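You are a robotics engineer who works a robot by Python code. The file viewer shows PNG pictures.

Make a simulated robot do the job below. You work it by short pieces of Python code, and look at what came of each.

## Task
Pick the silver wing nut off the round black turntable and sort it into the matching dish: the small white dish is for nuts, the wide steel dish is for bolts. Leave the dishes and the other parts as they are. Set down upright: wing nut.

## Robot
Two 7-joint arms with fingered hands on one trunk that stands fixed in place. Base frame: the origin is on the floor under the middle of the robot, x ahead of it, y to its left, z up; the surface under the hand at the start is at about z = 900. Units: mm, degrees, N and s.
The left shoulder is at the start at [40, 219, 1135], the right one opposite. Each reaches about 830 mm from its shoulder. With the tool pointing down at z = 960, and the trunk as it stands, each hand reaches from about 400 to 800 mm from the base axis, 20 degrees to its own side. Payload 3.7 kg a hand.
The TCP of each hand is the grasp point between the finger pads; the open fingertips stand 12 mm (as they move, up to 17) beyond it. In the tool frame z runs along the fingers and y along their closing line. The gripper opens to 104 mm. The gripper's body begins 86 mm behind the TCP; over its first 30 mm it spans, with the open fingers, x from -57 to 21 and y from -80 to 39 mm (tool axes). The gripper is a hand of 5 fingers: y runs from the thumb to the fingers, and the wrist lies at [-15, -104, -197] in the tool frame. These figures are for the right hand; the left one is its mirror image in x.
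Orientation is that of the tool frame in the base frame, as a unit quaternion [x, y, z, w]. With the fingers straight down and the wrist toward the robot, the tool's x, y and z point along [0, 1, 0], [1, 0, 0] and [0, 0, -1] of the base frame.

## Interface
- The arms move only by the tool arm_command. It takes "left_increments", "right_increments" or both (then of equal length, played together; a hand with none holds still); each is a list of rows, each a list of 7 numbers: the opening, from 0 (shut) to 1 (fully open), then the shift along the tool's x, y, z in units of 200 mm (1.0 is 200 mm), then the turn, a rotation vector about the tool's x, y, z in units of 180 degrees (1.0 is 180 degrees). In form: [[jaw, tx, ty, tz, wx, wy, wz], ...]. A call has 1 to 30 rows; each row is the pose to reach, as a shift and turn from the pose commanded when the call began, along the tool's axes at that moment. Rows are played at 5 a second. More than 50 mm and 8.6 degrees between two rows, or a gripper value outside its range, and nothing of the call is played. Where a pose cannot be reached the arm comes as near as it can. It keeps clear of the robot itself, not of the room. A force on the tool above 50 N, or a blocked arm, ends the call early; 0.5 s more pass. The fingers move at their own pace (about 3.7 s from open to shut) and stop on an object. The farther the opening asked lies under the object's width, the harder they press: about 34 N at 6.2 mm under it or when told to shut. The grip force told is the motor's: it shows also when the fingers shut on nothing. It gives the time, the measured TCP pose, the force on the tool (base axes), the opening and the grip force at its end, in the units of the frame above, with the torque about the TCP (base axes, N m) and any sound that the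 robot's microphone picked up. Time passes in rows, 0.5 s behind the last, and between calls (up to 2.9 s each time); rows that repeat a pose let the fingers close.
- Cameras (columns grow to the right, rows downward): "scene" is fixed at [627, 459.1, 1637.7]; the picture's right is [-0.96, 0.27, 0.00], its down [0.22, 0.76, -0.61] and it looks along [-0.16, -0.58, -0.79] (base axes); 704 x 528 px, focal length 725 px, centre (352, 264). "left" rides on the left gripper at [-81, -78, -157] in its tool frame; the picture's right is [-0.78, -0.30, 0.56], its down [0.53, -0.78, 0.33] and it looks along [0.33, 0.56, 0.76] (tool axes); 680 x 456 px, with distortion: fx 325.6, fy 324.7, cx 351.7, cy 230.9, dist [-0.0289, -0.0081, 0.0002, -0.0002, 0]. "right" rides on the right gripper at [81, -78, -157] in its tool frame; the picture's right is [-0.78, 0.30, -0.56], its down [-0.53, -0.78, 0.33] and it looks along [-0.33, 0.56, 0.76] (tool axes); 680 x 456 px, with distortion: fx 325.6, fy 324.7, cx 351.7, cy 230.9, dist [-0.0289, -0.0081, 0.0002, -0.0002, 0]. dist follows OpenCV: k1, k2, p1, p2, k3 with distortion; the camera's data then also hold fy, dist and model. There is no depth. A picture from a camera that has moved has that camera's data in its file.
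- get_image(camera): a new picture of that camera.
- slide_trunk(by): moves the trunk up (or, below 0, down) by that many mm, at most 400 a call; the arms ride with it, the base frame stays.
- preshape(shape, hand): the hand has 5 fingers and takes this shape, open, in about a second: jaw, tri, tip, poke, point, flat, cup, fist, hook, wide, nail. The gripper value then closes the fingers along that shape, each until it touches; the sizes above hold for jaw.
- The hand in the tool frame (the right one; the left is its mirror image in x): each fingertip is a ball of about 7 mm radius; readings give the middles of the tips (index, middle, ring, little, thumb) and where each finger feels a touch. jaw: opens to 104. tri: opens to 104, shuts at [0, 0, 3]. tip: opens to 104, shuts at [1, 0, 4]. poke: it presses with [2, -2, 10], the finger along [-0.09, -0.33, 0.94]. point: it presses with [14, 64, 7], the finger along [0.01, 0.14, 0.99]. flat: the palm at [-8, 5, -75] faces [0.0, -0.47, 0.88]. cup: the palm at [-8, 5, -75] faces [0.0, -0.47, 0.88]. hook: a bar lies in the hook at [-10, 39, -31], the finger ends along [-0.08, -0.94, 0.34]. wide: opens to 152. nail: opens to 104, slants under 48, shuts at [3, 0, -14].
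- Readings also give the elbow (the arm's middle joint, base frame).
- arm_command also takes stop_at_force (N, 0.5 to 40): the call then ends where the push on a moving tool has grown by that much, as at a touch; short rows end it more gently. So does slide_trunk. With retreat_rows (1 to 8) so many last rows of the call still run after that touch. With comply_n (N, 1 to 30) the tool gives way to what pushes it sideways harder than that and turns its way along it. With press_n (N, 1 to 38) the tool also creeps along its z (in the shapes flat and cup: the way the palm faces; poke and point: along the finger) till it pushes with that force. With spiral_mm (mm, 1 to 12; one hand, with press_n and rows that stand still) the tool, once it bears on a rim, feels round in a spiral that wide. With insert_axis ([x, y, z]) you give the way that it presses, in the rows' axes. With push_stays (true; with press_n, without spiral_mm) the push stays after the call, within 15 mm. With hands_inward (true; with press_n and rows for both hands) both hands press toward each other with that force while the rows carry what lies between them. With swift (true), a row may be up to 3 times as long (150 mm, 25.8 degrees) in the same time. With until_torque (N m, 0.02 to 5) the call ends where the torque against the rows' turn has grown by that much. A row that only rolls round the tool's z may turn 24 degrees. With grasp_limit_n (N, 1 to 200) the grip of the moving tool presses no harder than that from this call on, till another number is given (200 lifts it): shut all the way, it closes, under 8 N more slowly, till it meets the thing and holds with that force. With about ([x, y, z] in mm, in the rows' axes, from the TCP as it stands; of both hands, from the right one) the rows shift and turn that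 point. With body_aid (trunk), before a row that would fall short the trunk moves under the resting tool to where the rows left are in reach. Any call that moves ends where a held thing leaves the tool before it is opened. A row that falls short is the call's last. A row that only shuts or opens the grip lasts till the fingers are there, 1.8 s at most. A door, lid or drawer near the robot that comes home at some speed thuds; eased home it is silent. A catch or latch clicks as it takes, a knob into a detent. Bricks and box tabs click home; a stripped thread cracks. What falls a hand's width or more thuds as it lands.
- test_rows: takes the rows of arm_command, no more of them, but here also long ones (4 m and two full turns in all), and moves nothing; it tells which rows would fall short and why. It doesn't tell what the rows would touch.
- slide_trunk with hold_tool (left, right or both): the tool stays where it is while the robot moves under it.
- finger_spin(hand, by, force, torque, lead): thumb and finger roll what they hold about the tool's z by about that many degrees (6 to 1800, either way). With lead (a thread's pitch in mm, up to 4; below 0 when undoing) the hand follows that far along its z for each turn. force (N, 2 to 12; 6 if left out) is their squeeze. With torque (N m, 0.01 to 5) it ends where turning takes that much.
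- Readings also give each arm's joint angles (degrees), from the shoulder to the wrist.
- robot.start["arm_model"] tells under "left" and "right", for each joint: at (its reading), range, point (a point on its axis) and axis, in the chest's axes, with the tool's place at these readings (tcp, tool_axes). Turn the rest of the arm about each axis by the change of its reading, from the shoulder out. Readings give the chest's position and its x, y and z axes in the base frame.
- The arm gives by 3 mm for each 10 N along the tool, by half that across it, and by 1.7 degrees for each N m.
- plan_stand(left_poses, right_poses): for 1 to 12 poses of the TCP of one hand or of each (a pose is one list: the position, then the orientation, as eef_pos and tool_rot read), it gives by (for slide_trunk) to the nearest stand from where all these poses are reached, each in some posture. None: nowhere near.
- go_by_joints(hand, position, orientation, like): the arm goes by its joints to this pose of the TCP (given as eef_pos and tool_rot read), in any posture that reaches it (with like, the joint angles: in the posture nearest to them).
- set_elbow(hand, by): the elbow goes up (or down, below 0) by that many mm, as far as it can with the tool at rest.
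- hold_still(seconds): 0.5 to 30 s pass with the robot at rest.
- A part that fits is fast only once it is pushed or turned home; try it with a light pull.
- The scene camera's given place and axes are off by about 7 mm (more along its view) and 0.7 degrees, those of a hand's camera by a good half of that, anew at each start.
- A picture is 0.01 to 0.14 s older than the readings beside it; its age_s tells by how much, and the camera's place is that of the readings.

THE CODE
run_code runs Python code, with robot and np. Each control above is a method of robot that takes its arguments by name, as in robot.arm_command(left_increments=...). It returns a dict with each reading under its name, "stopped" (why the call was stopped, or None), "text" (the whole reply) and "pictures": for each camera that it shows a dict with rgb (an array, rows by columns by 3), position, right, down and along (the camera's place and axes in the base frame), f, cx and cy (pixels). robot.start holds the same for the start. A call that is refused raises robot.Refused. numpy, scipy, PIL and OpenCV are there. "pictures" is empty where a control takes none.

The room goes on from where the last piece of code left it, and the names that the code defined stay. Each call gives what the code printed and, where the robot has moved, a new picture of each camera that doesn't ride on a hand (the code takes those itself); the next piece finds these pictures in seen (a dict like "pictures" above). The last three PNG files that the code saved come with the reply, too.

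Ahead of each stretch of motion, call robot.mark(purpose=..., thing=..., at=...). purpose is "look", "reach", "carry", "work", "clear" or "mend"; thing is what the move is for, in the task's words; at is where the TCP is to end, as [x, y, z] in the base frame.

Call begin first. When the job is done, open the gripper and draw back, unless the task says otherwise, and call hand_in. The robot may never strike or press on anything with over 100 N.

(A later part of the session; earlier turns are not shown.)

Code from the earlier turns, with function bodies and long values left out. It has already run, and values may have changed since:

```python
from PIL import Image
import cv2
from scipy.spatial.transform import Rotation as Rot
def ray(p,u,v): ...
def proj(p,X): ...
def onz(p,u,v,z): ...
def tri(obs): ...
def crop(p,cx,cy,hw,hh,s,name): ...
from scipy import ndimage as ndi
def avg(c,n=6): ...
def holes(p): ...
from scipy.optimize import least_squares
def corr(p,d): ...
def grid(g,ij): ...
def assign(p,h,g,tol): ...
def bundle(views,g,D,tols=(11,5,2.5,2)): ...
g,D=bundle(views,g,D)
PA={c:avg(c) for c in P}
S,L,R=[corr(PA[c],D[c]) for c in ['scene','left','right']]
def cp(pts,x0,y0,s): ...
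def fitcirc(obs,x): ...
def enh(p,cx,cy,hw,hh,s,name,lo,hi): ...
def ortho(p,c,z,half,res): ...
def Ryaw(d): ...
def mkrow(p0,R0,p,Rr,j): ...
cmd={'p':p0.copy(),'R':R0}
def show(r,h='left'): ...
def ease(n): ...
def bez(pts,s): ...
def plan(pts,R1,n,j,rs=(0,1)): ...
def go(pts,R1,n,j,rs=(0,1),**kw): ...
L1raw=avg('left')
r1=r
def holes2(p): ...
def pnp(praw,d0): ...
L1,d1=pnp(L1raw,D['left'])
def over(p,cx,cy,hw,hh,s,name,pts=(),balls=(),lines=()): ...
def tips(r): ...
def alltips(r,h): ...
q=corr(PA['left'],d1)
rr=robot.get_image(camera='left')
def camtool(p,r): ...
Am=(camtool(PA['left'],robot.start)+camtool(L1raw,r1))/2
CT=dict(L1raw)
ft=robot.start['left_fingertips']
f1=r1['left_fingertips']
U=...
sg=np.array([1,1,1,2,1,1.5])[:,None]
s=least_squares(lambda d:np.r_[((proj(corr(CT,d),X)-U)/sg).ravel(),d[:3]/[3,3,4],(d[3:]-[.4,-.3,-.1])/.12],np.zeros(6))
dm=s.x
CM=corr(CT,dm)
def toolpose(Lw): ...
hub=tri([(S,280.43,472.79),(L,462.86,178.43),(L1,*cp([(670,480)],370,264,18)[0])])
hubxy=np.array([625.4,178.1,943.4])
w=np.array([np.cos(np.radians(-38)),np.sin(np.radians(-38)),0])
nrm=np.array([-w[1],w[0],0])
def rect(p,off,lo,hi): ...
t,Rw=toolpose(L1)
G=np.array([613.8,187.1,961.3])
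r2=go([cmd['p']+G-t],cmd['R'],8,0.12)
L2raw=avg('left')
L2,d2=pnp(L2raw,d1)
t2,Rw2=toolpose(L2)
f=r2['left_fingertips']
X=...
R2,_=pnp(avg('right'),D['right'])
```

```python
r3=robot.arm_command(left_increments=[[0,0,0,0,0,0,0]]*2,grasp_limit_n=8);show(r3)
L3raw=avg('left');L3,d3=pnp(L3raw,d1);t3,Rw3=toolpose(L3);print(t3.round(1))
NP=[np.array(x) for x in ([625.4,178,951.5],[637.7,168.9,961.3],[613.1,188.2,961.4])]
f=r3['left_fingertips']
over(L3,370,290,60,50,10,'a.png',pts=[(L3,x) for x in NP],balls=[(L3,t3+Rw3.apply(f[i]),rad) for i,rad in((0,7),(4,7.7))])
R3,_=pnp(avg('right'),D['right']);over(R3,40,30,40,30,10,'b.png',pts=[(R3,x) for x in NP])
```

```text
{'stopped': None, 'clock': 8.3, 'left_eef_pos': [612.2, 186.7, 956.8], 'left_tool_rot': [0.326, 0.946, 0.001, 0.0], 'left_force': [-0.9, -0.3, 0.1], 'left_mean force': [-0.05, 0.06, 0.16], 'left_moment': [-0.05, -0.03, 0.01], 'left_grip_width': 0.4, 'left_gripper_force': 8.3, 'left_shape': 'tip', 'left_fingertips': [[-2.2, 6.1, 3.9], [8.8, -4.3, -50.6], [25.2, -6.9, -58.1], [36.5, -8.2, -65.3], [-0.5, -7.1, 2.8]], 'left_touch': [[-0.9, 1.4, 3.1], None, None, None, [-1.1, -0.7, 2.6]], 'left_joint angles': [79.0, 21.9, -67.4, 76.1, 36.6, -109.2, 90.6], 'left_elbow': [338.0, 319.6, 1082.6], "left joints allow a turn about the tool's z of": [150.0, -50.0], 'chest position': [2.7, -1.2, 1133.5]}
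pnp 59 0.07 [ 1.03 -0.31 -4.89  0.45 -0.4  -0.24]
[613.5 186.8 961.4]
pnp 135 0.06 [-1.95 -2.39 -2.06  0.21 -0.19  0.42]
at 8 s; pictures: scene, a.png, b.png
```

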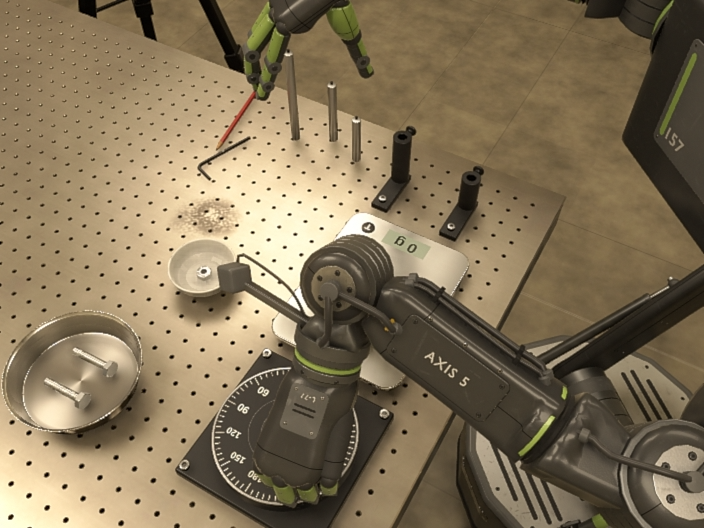

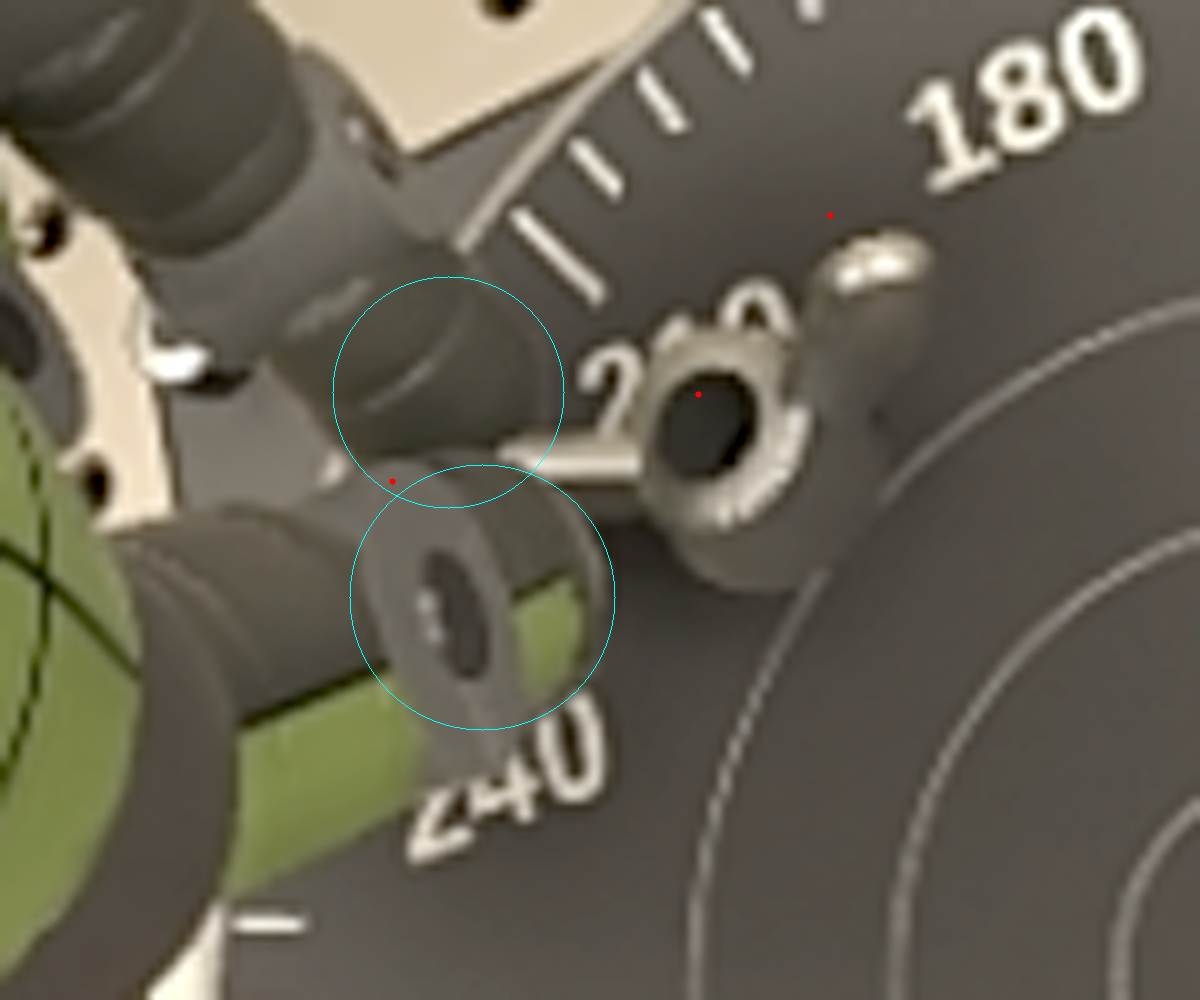

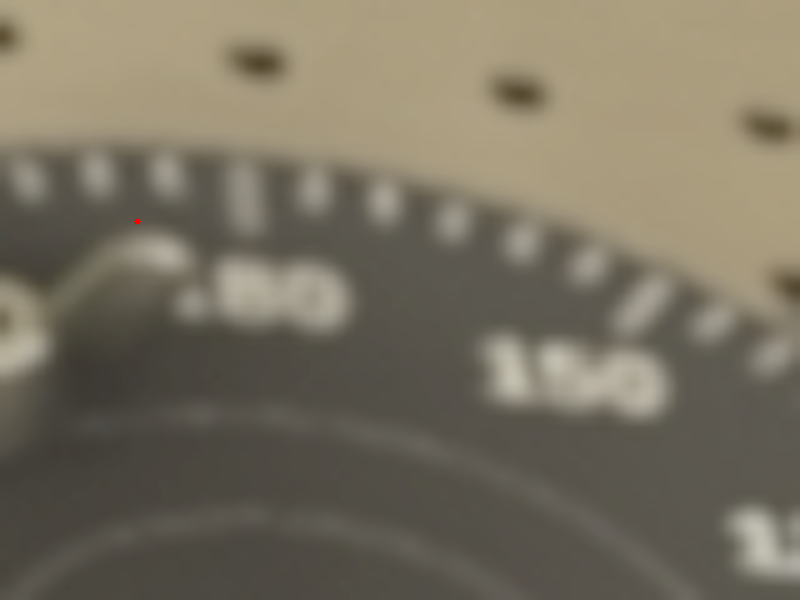

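```python
robot.mark(purpose='carry',thing='silver wing nut',at=[658,-94,929])
r4=go([cmd['p']+[0,0,30]],cmd['R'],6,0)
L4raw=avg('left');L4,d4=pnp(L4raw,d1);t4,Rw4=toolpose(L4);print(t4.round(1),cmd['p'])
over(L4,370,290,60,50,10,'a.png')
off=cmd['p']-t4
for psi in (-32,-36,-40,-44):
    T=np.array([660,-95,931])+off
    print(psi,robot.test_rows(left_increments=plan([cmd['p']+[0,0,20],T+[0,40,80],T+[0,0,40]],Ryaw(psi),20,0)+[mkrow(cmd['p'],cmd['R'],T,Ryaw(psi),0)])['text'])
```

```text
{'stopped': None, 'clock': 10.2, 'left_eef_pos': [613.9, 186.8, 986.5], 'left_tool_rot': [0.326, 0.946, 0.001, 0.0], 'left_force': [0.4, 0.4, 0.4], 'left_moment': [0.0, -0.03, 0.03], 'left_grip_width': 0.1, 'left_gripper_force': 8.5, 'left_shape': 'tip', 'left_fingertips': [[-1.3, 5.5, 3.8], [8.5, -2.8, -59.1], [25.5, -5.2, -65.5], [37.1, -5.7, -71.1], [-0.5, -7.1, 2.8]], 'left_touch': [[-1.0, 1.7, 4.0], None, None, None, [-0.1, -0.8, 2.5]], 'left_joint angles': [81.8, 21.4, -66.0, 75.4, 37.4, -111.6, 88.6], 'left_elbow': [337.7, 318.6, 1099.9], "left joints allow a turn about the tool's z of": [150.0, -50.0], 'chest position': [2.7, -1.2, 1133.5]}
pnp 72 0.06 [ 0.99  0.48 -3.68  0.38 -0.39 -0.08]
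[613.6 186.8 991.4] [615.21504705 187.56346185 984.4017506 ]
-32 every row is in reach
left fingertips at the last pose, as now bent (base frame): [[665.0, -99.0, 922.0], [663.0, -86.0, 985.0], [669.0, -71.0, 991.0], [674.0, -61.0, 997.0], [654.0, -92.0, 923.0]]
-36 every row is in reach
left fingertips at the last pose, as now bent (base frame): [[664.0, -100.0, 922.0], [664.0, -87.0, 985.0], [670.0, -72.0, 991.0], [677.0, -62.0, 997.0], [654.0, -91.0, 923.0]]
-40 every row is in reach
left fingertips at the last pose, as now bent (base frame): [[664.0, -100.0, 922.0], [664.0, -87.0, 985.0], [672.0, -73.0, 991.0], [679.0, -63.0, 997.0], [655.0, -91.0, 923.0]]
-44 every row is in reach
left fingertips at the last pose, as now bent (base frame): [[664.0, -100.0, 922.0], [665.0, -87.0, 985.0], [674.0, -74.0, 991.0], [681.0, -64.0, 997.0], [655.0, -90.0, 923.0]]
at 10 s; pictures: scene, a.png
```

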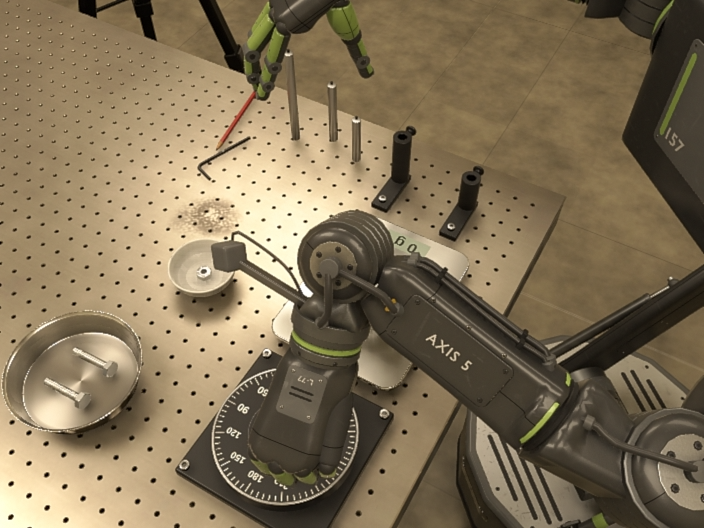

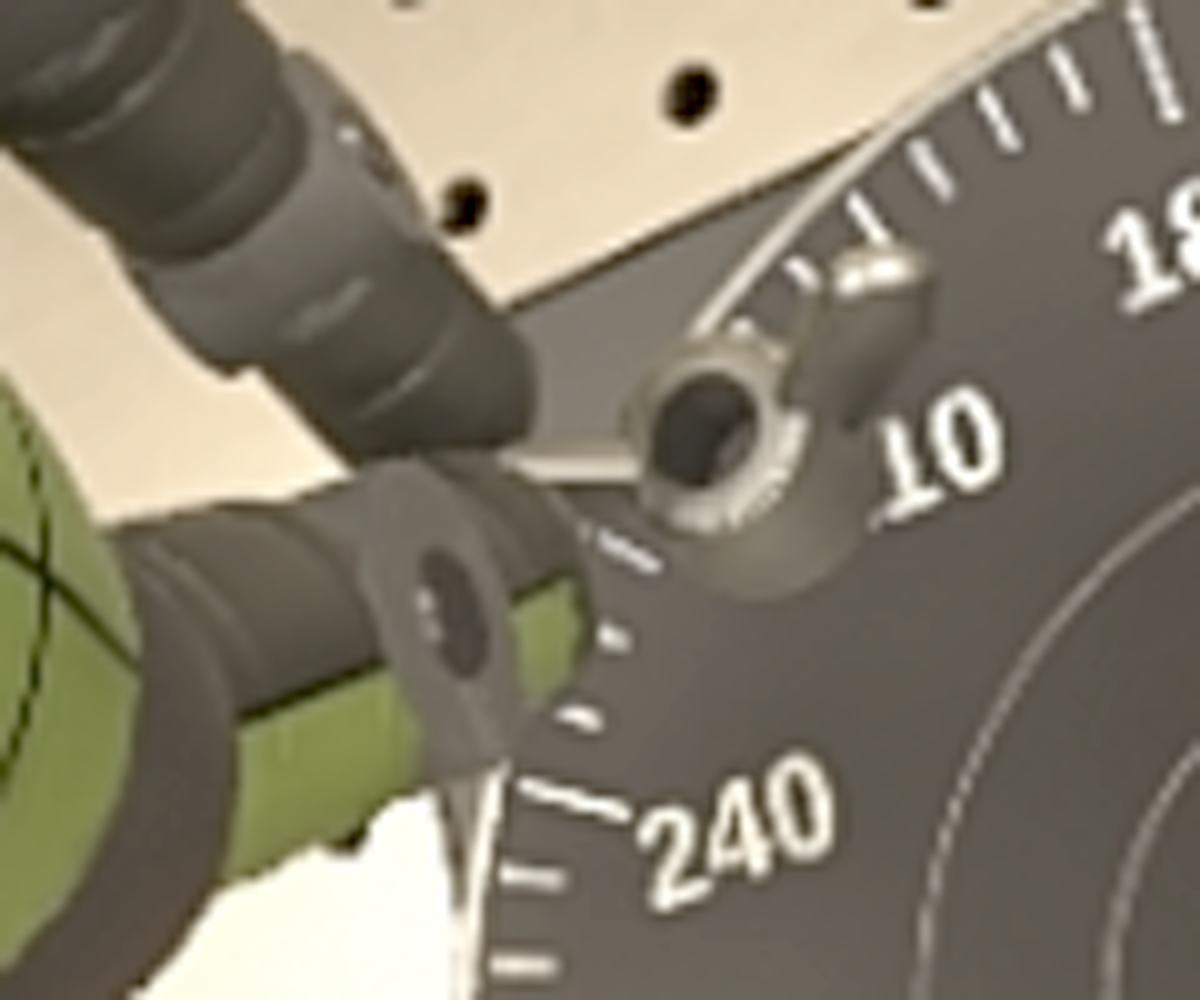

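```python
T=np.array([659,-95,966])+off
r5=go([cmd['p']+[5,-30,20],T+[-3,20,50],T],Ryaw(-40),20,0)
L5raw=avg('left');L5,d5=pnp(L5raw,d1);t5,Rw5=toolpose(L5);print(t5.round(1),Rw5.as_matrix().round(3))
R5,_=pnp(avg('right'),D['right']);S5=corr(avg('scene'),D['scene'])
def circ(c,r): a=np.linspace(0,2*np.pi,60);return np.array(c)+np.c_[r*np.cos(a),r*np.sin(a),0*a]
C=np.array([664.2,-108.8])
DL=lambda q:[(q,circ([*C,936.9],40.3)),(q,circ([*C,915.1],22.6)),(q,circ([*C,920.8],32.7))]
over(L5,420,290,100,80,6,'a.png',lines=DL(L5));over(R5,255,175,60,55,9,'b.png');over(S5,204,262,55,50,9,'c.png')
```

```text
{'stopped': None, 'clock': 15.1, 'left_eef_pos': [658.3, -95.0, 960.1], 'left_tool_rot': [0.906, 0.423, 0.001, -0.001], 'left_force': [-0.1, 0.3, 0.2], 'left_moment': [-0.03, 0.0, 0.03], 'left_grip_width': 1.4, 'left_gripper_force': 8.0, 'left_shape': 'tip', 'left_fingertips': [[-1.5, 6.1, 4.2], [8.5, -2.8, -59.1], [25.4, -3.9, -65.6], [37.1, -5.0, -71.3], [-1.2, -6.9, 1.8]], 'left_touch': [[-1.0, 1.5, 2.9], None, None, None, [-1.1, -0.9, 2.9]], 'left_joint angles': [88.7, -6.8, -77.5, 35.4, 77.7, -59.1, 1.7], 'left_elbow': [350.4, 162.2, 1134.3], "left joints allow a turn about the tool's z of": [10.0, -50.0], 'chest position': [3.9, -1.2, 1134.2]}
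pnp 135 0.07 [-1.61  4.34 -4.62  0.23 -0.22  0.  ]
[658.3 -91.2 966.4] [[ 0.642  0.767  0.001]
 [ 0.767 -0.642  0.003]
 [ 0.003 -0.001 -1.   ]]
pnp 122 0.05 [-2.06 -1.94 -0.99  0.25 -0.17  0.23]
at 15 s; pictures: scene, a.png, b.png, c.png
```

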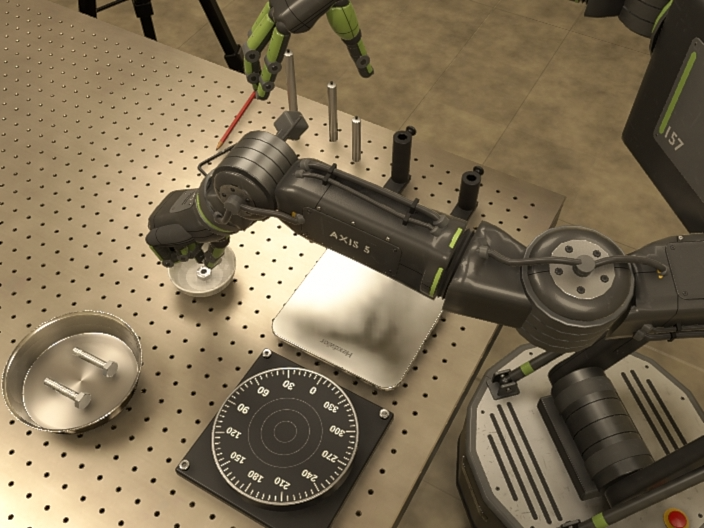

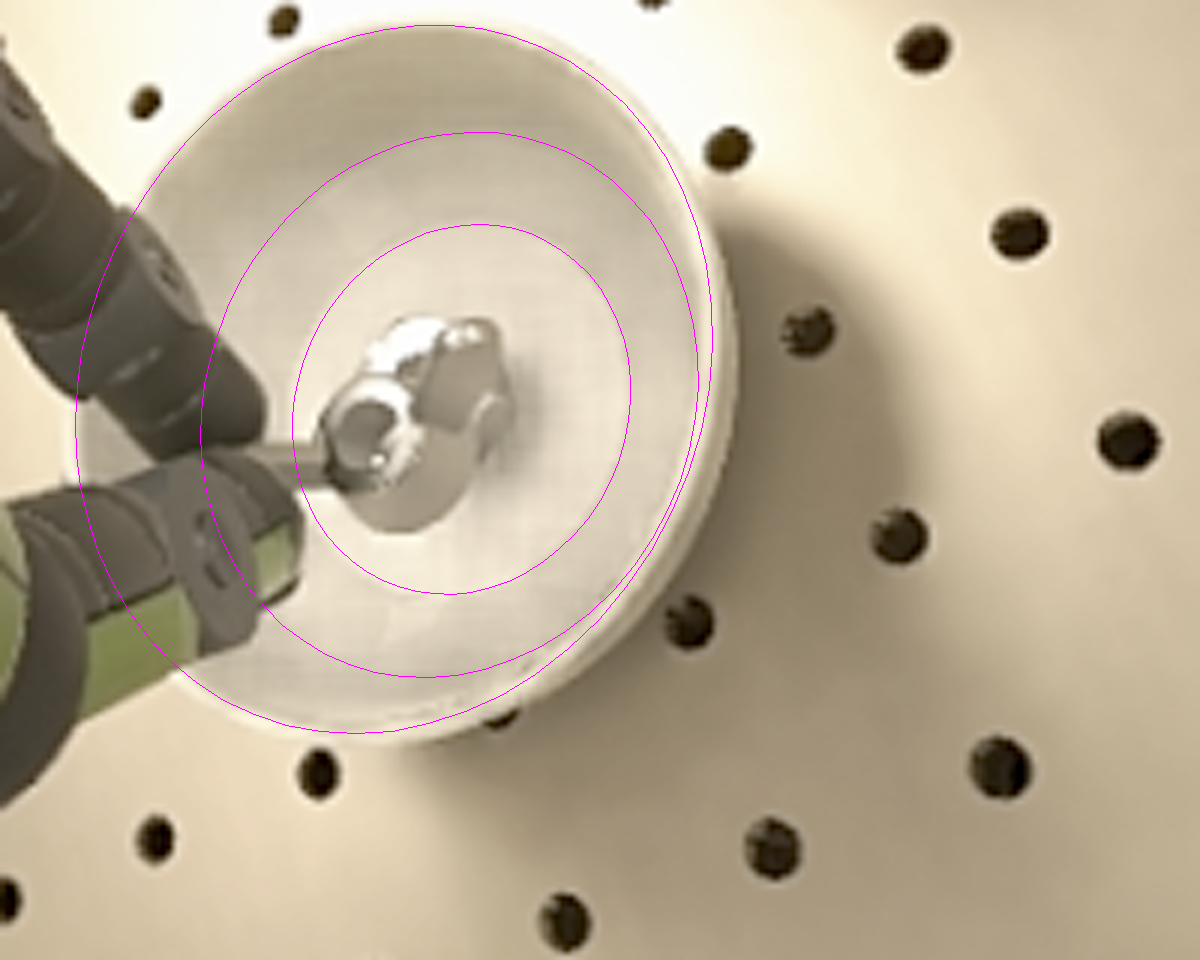

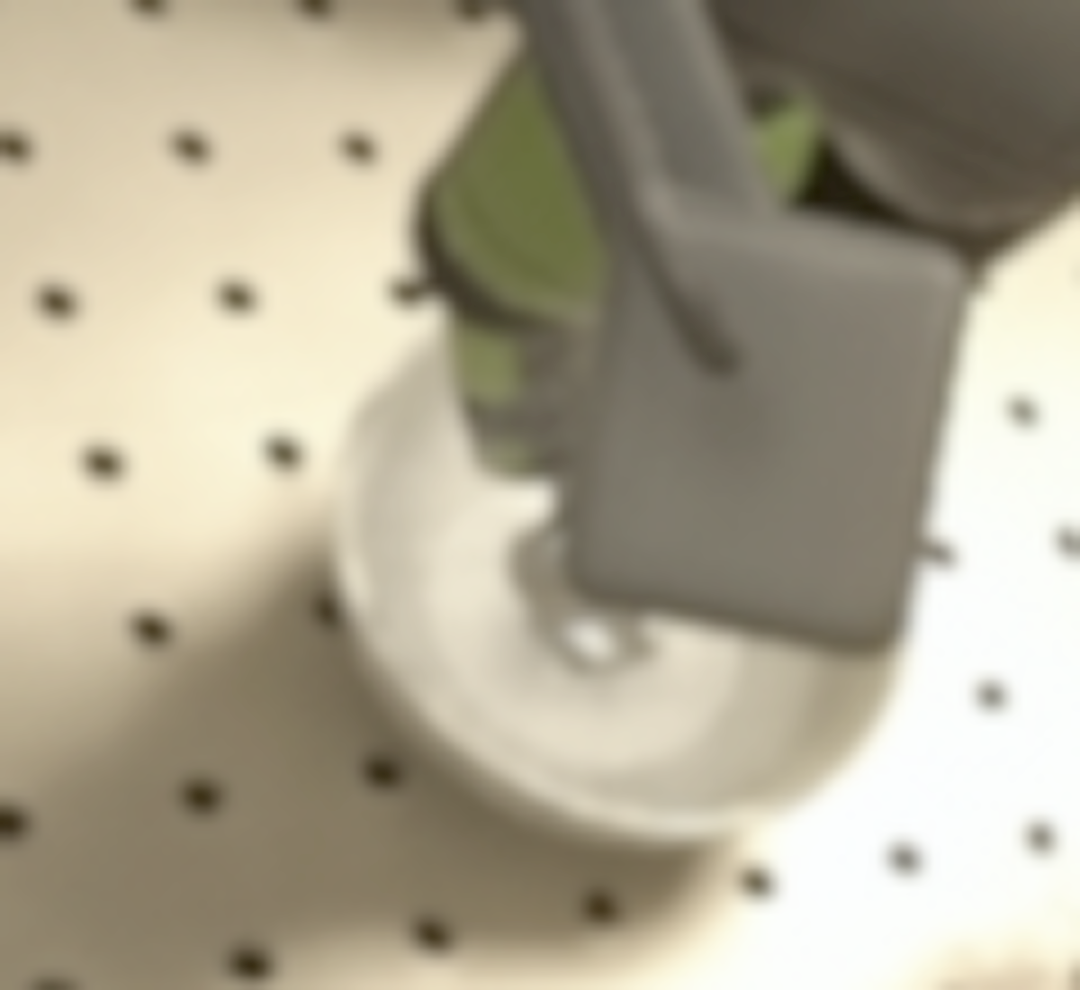

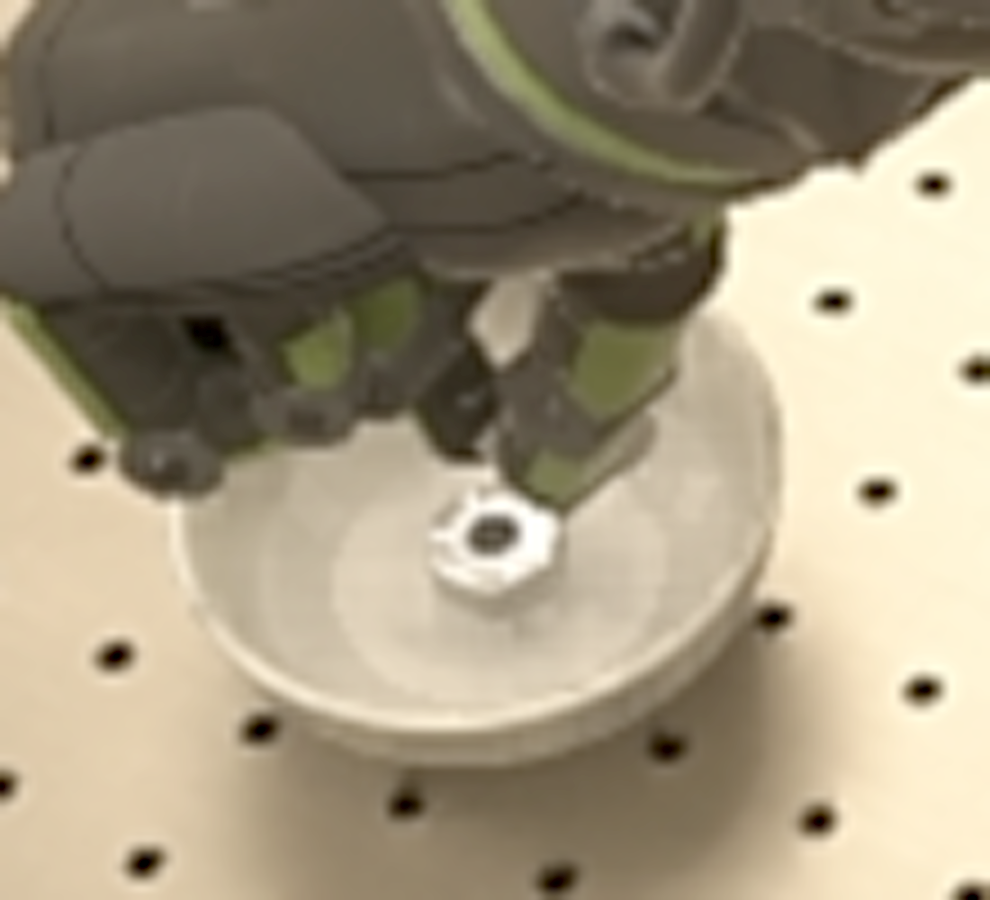

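```python
def sample(p,X):
    uv=proj(p,X);return ndi.map_coordinates(p['rgb'].astype(float).mean(2),[uv[:,1],uv[:,0]],order=3)
# floor edge in three views
def edgepts(p,c,z,r0,r1,angs,sign):
    out=[]
    for a in np.radians(angs):
        rs=np.arange(r0,r1,.1)
        v=np.mean([sample(p,np.c_[c[0]+rs*np.cos(a+da),c[1]+rs*np.sin(a+da),np.full(len(rs),z)]) for da in(-.05,0,.05)],0)
        dv=sign*ndi.gaussian_filter1d(v,4,order=1);k=np.argmax(dv)
        if 3<k<len(rs)-4: out.append(proj(p,[c[0]+rs[k]*np.cos(a),c[1]+rs[k]*np.sin(a),z])[0])
    return np.array(out)
obs=[(p,edgepts(p,C,915.1,19.5,26,np.arange(0,360,12),-1)) for p in (S,S5,R,L5)]
def fitc(obs,x):
    s=least_squares(lambda x:np.concatenate([[np.linalg.norm(onz(p,u,v,x[2])[:2]-x[:2])-x[3] for u,v in pts] for p,pts in obs]),x,loss='cauchy',f_scale=.3)
    return s.x.round(2),np.median(np.abs(s.fun)).round(2)
print('floor',fitc(obs,[664,-108.8,915,22.6]))
# nut foot: present picture seen from the pose at the grasp
Q=dict(L3);Q['rgb']=L5['rgb']
ht=onz(L3,380.0,282.2,951.5);print('hub top',ht)
e=edgepts(Q,ht[:2],943.6,5,10.5,np.arange(-150,-30,8),1)
E=np.array([onz(L3,u,v,943.6) for u,v in e])
s=least_squares(lambda x:np.linalg.norm(E[:,:2]-x[:2],axis=1)-x[2],[ht[0],ht[1],7.5],loss='cauchy',f_scale=.2);print('foot',s.x,s.fun.round(1));foot=s.x
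print('wing A now',tri([(L3,*cp([(868,262)],310,240,10)[0]),(R3,*cp([(152,250)],0,0,10)[0])]),'before',tri([(L2,*cp([(845,215)],310,240,10)[0]),(R2,*cp([(142,222)],0,0,10)[0])]))
over(Q,385,282,30,28,18,'a.png',lines=[(Q,circ([*foot[:2],943.6],foot[2])),(Q,circ(ht,6))])
a=ortho(S5,(664.1,-108.6),923.8,16,.05)[0];b=ortho(R,(664.1,-108.6),915.3,16,.05)[0];c=ortho(S,(664.1,-108.6),915.3,16,.05)[0];d=ortho(L5,(664.1,-108.6),923.8,16,.05)[0]
def st(a): a=a.mean(2);return np.clip((a-np.percentile(a,6))/(a.max()-np.percentile(a,6))*255,0,255).astype(np.uint8)
Image.fromarray(np.vstack([np.hstack([st(a),st(d)]),np.hstack([st(c),st(b)])])).save('b.png')
```

```text
floor (array([ 664.44, -108.62,  915.78,   22.71]), np.float64(0.23))
hub top [623.86065916 176.57596134 951.5       ]
foot [624.08672531 176.41366809   8.35120533] [-0.   0.1 -0.  -0.   0.  -0.  -0.1  0.  -0.   1.1  1.   1.3  1.3 -1.1
 -0. ]
wing A now (array([636.1, 165.8, 961. ]), [0.2, 0.2]) before (array([638. , 168.6, 961.1]), [0.2, 0.2])
at 15 s; pictures: a.png, b.png
```

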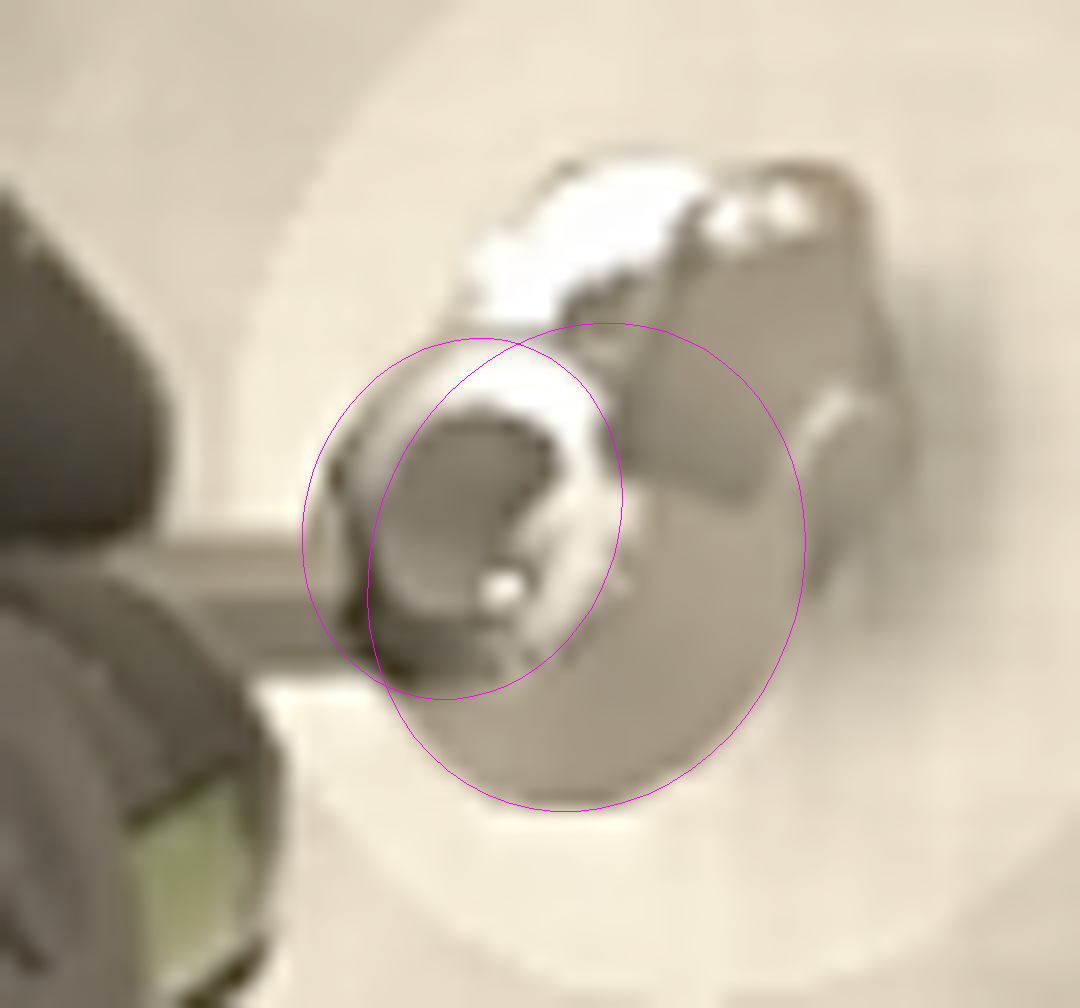

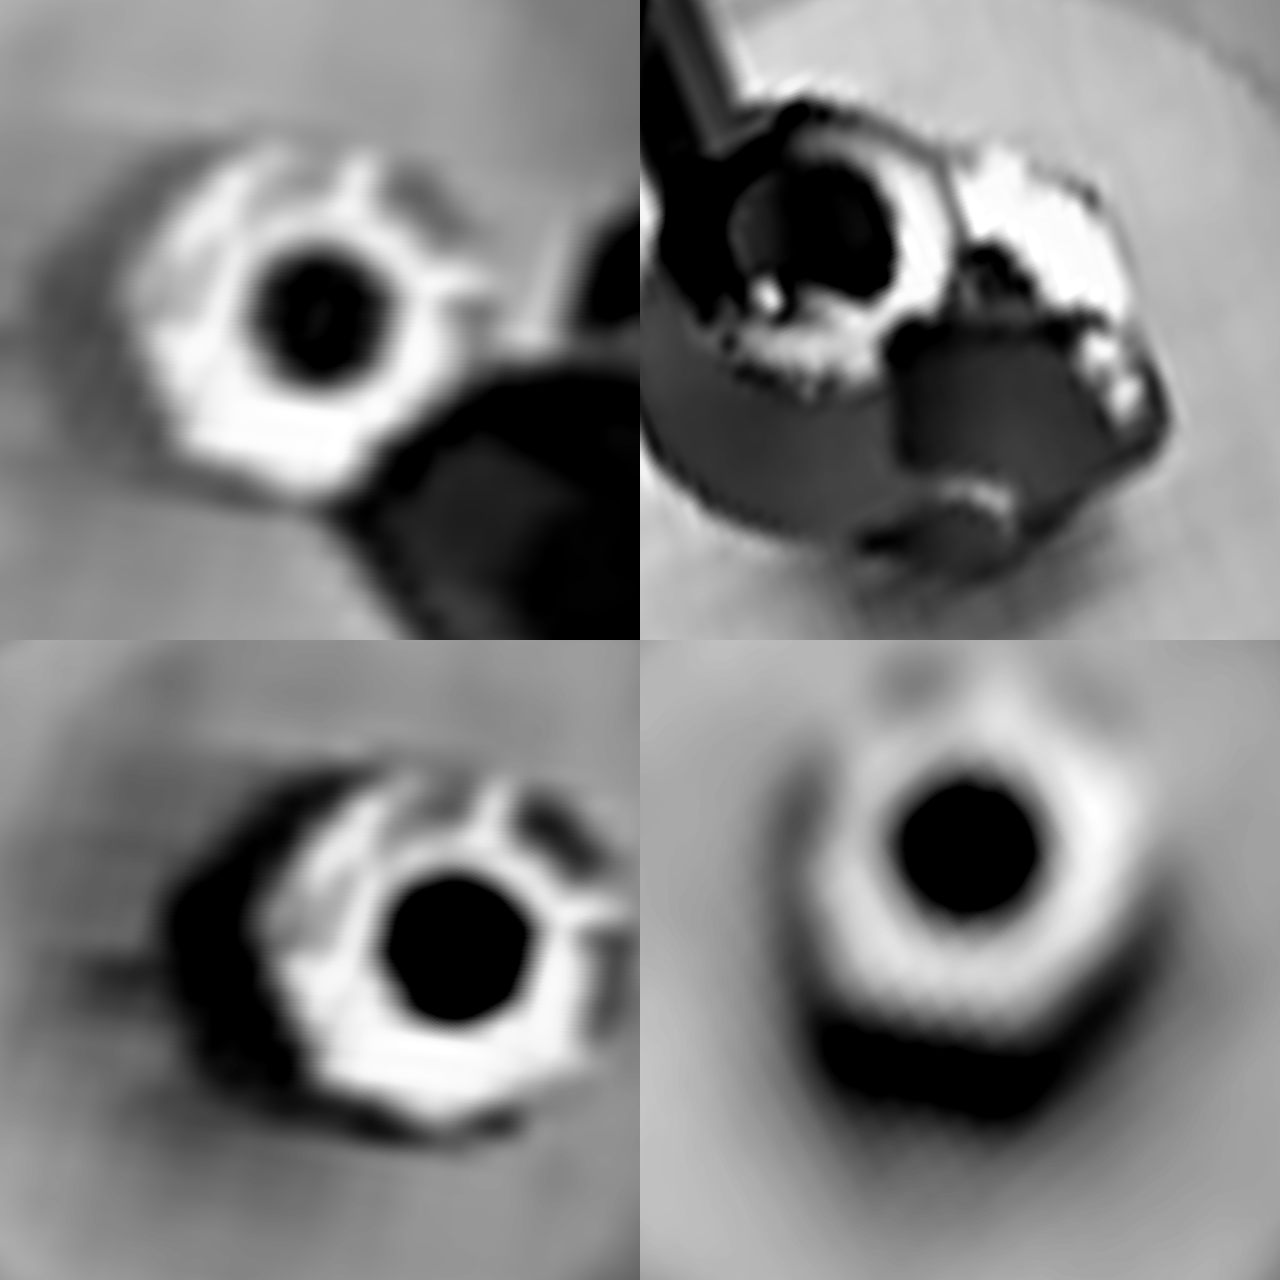

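```python
footT=Rw3.inv().apply(np.array([624.0,176.45,943.5])-t3);print(footT)
HX=np.array([664.15,-108.55]);ZF=915.8
er=np.array([np.cos(np.radians(161)),np.sin(np.radians(161))])
def report(t,Rw,r):
    F=t+Rw.apply(footT);d=F[:2]-HX
    print('foot',F.round(1),'rho',np.linalg.norm(d).round(1),'ang',np.degrees(np.arctan2(d[1],d[0])).round(0),'h',(F[2]-ZF).round(1))
    for nm,x in(('index',[-1.5,6,3.9]),('index open',[-1.5,10,3.9]),('thumb',[-.7,-7,2.6]),('thumb open',[-.3,-11.2,2.6])):
        X=t+Rw.apply(x);print(nm,'r',np.linalg.norm(X[:2]-HX).round(1),'h',(X[2]-ZF).round(1))
    return F
F=report(t5,Rw5,r5)
Ft=np.r_[HX+17.9*er,ZF+4.5];dl=Ft-F;print(dl)
report(t5+dl,Rw5,r5)
robot.mark(purpose='carry',thing='silver wing nut',at=list(np.array(r5['left_eef_pos'])+dl-[0,0,3]))
r6=go([cmd['p']+[dl[0],dl[1],-6],cmd['p']+[dl[0],dl[1],-16],cmd['p']+dl],cmd['R'],9,0,stop_at_force=2.5)
L6raw=avg('left');L6,d6=pnp(L6raw,d5);t6,Rw6=toolpose(L6);F6=report(t6,Rw6,r6)
S6=corr(avg('scene'),D['scene'])
DL=lambda q:[(q,circ([*C,936.9],40.3)),(q,circ([664.3,-108.6,ZF],22.7))]
over(L6,380,275,70,65,8,'a.png',lines=DL(L6)+[(L6,circ(F6,8.1))],pts=[(L6,np.r_[HX,923.8])]);over(S6,204,262,55,50,9,'c.png')
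```

```text
[-14.6456222   -1.7285401   17.85862677]
foot [ 647.6 -101.2  948.5] rho 18.1 ang 156.0 h 32.7
index r 12.6 h 46.7
index open r 9.9 h 46.6
thumb r 24.3 h 48.0
thumb open r 28.4 h 48.0
[ -0.38935932  -1.47600605 -28.15703297]
foot [ 647.2 -102.7  920.3] rho 17.9 ang 161.0 h 4.5
index r 11.2 h 18.5
index open r 8.4 h 18.5
thumb r 23.2 h 19.8
thumb open r 27.3 h 19.8
{'stopped': None, 'clock': 17.3, 'left_eef_pos': [657.9, -95.8, 932.9], 'left_tool_rot': [0.906, 0.424, 0.0, -0.002], 'left_force': [-0.4, -0.1, 0.0], 'left_moment': [0.03, 0.01, 0.01], 'left_grip_width': 1.4, 'left_gripper_force': 8.0, 'left_shape': 'tip', 'left_fingertips': [[-1.5, 6.1, 4.2], [8.5, -2.8, -59.1], [25.4, -3.9, -65.6], [37.1, -5.0, -71.3], [-1.2, -6.9, 1.8]], 'left_touch': [[-1.1, 1.7, 3.4], None, None, None, [-1.2, -0.8, 3.1]], 'left_joint angles': [87.3, -6.6, -82.5, 35.4, 80.6, -55.3, 2.2], 'left_elbow': [353.0, 164.5, 1124.0], "left joints allow a turn about the tool's z of": [10.0, -50.0], 'chest position': [3.9, -1.2, 1134.1]}
pnp 103 0.07 [-3.06  5.07 -3.8   0.31 -0.36 -0.07]
foot [ 647.6 -102.3  920.6] rho 17.7 ang 159.0 h 4.8
index r 11.6 h 18.8
index open r 8.8 h 18.8
thumb r 23.4 h 20.1
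thumb open r 27.5 h 20.1
at 17 s; pictures: scene, a.png, c.png
```

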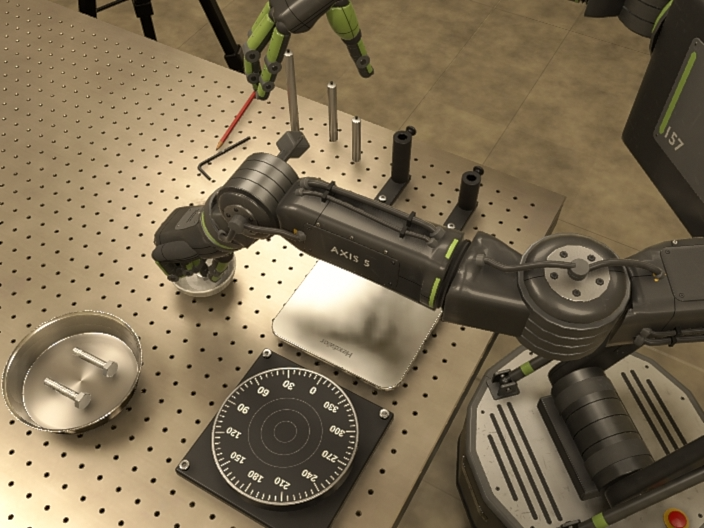

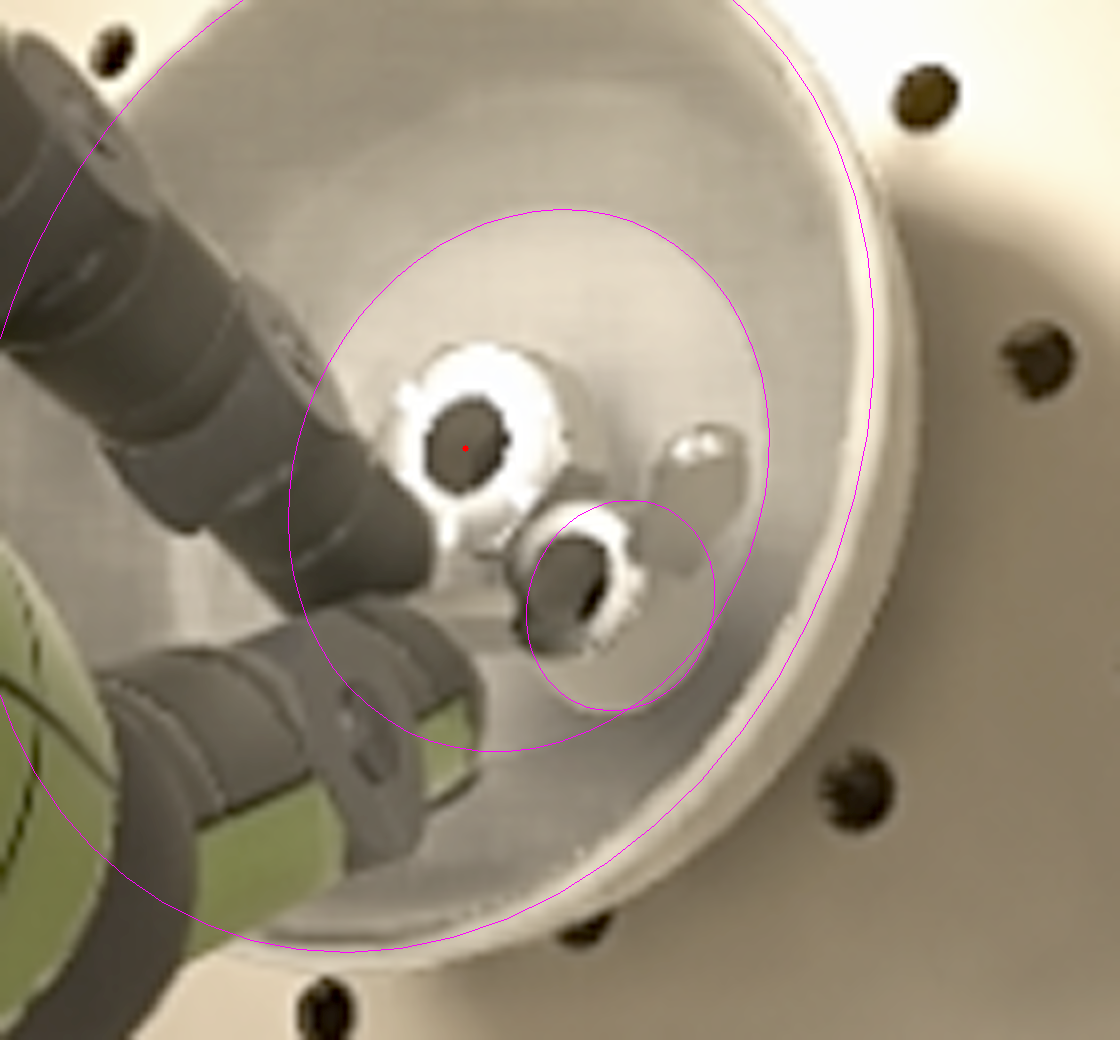

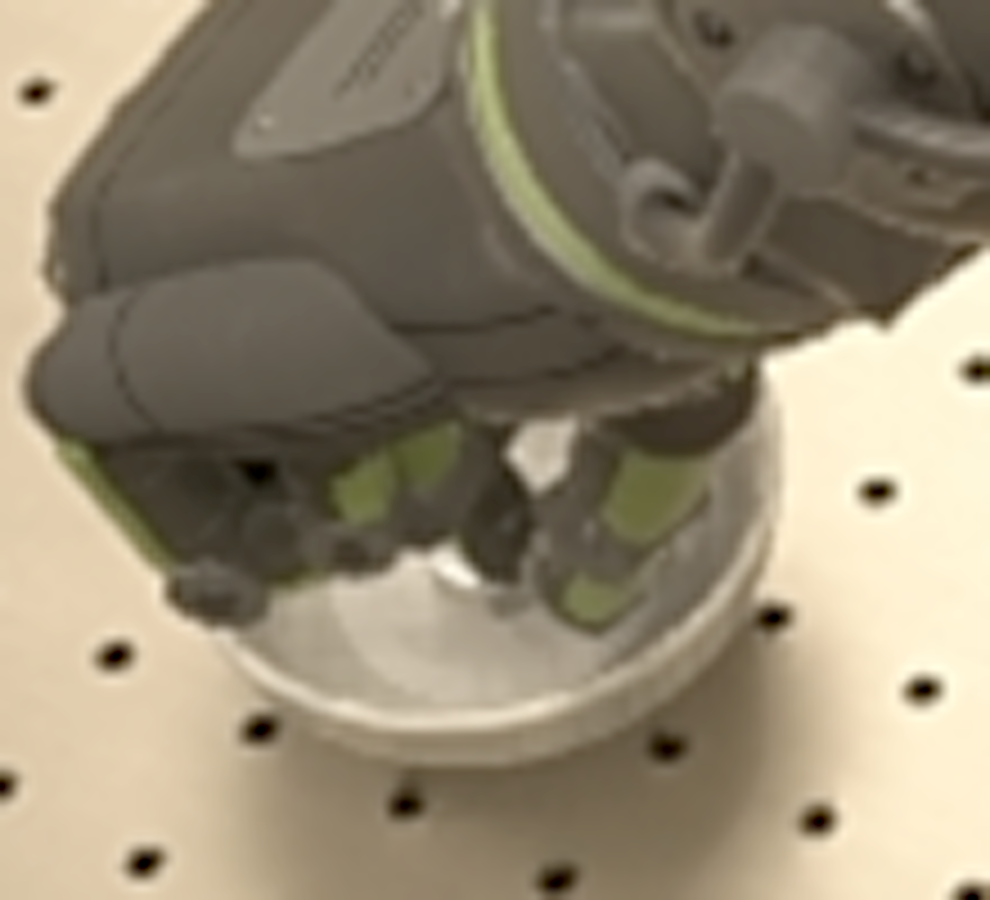

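```python
dl=np.r_[HX+17.0*er,ZF+1.0]-F6;print(dl)
r7=go([cmd['p']+dl],cmd['R'],5,0,stop_at_force=1.8)
L7raw=avg('left');L7,d7=pnp(L7raw,d5);t7,Rw7=toolpose(L7);F7=report(t7,Rw7,r7)
S7=corr(avg('scene'),D['scene'])
over(L7,380,275,70,65,8,'a.png',lines=DL(L7)+[(L7,circ(F7,8.1))],pts=[(L7,np.r_[HX,923.8])]);over(S7,204,262,55,50,9,'c.png')
```

```text
[ 0.51345428 -0.71712403 -3.78348429]
{'stopped': None, 'clock': 18.5, 'left_eef_pos': [658.2, -97.3, 928.4], 'left_tool_rot': [0.906, 0.424, 0.0, -0.002], 'left_force': [0.0, 0.7, -1.0], 'left_moment': [-0.03, -0.01, -0.03], 'left_grip_width': 1.4, 'left_gripper_force': 8.4, 'left_shape': 'tip', 'left_fingertips': [[-1.5, 6.1, 4.2], [8.5, -2.8, -59.1], [25.4, -3.9, -65.6], [37.1, -5.0, -71.3], [-1.2, -6.9, 1.8]], 'left_touch': [[-1.5, 2.7, 2.6], None, None, None, [-0.8, -1.2, 3.3]], 'left_joint angles': [87.0, -6.9, -82.4, 34.9, 80.4, -55.0, 2.0], 'left_elbow': [353.0, 159.4, 1121.8], "left joints allow a turn about the tool's z of": [10.0, -50.0], 'chest position': [3.9, -1.2, 1134.1]}
pnp 95 0.08 [-3.29  4.72 -4.56  0.34 -0.32 -0.1 ]
foot [ 647.7 -103.4  917.1] rho 17.2 ang 163.0 h 1.3
index r 10.4 h 15.3
index open r 7.7 h 15.3
thumb r 22.4 h 16.6
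thumb open r 26.5 h 16.6
at 19 s; pictures: scene, a.png, c.png
```

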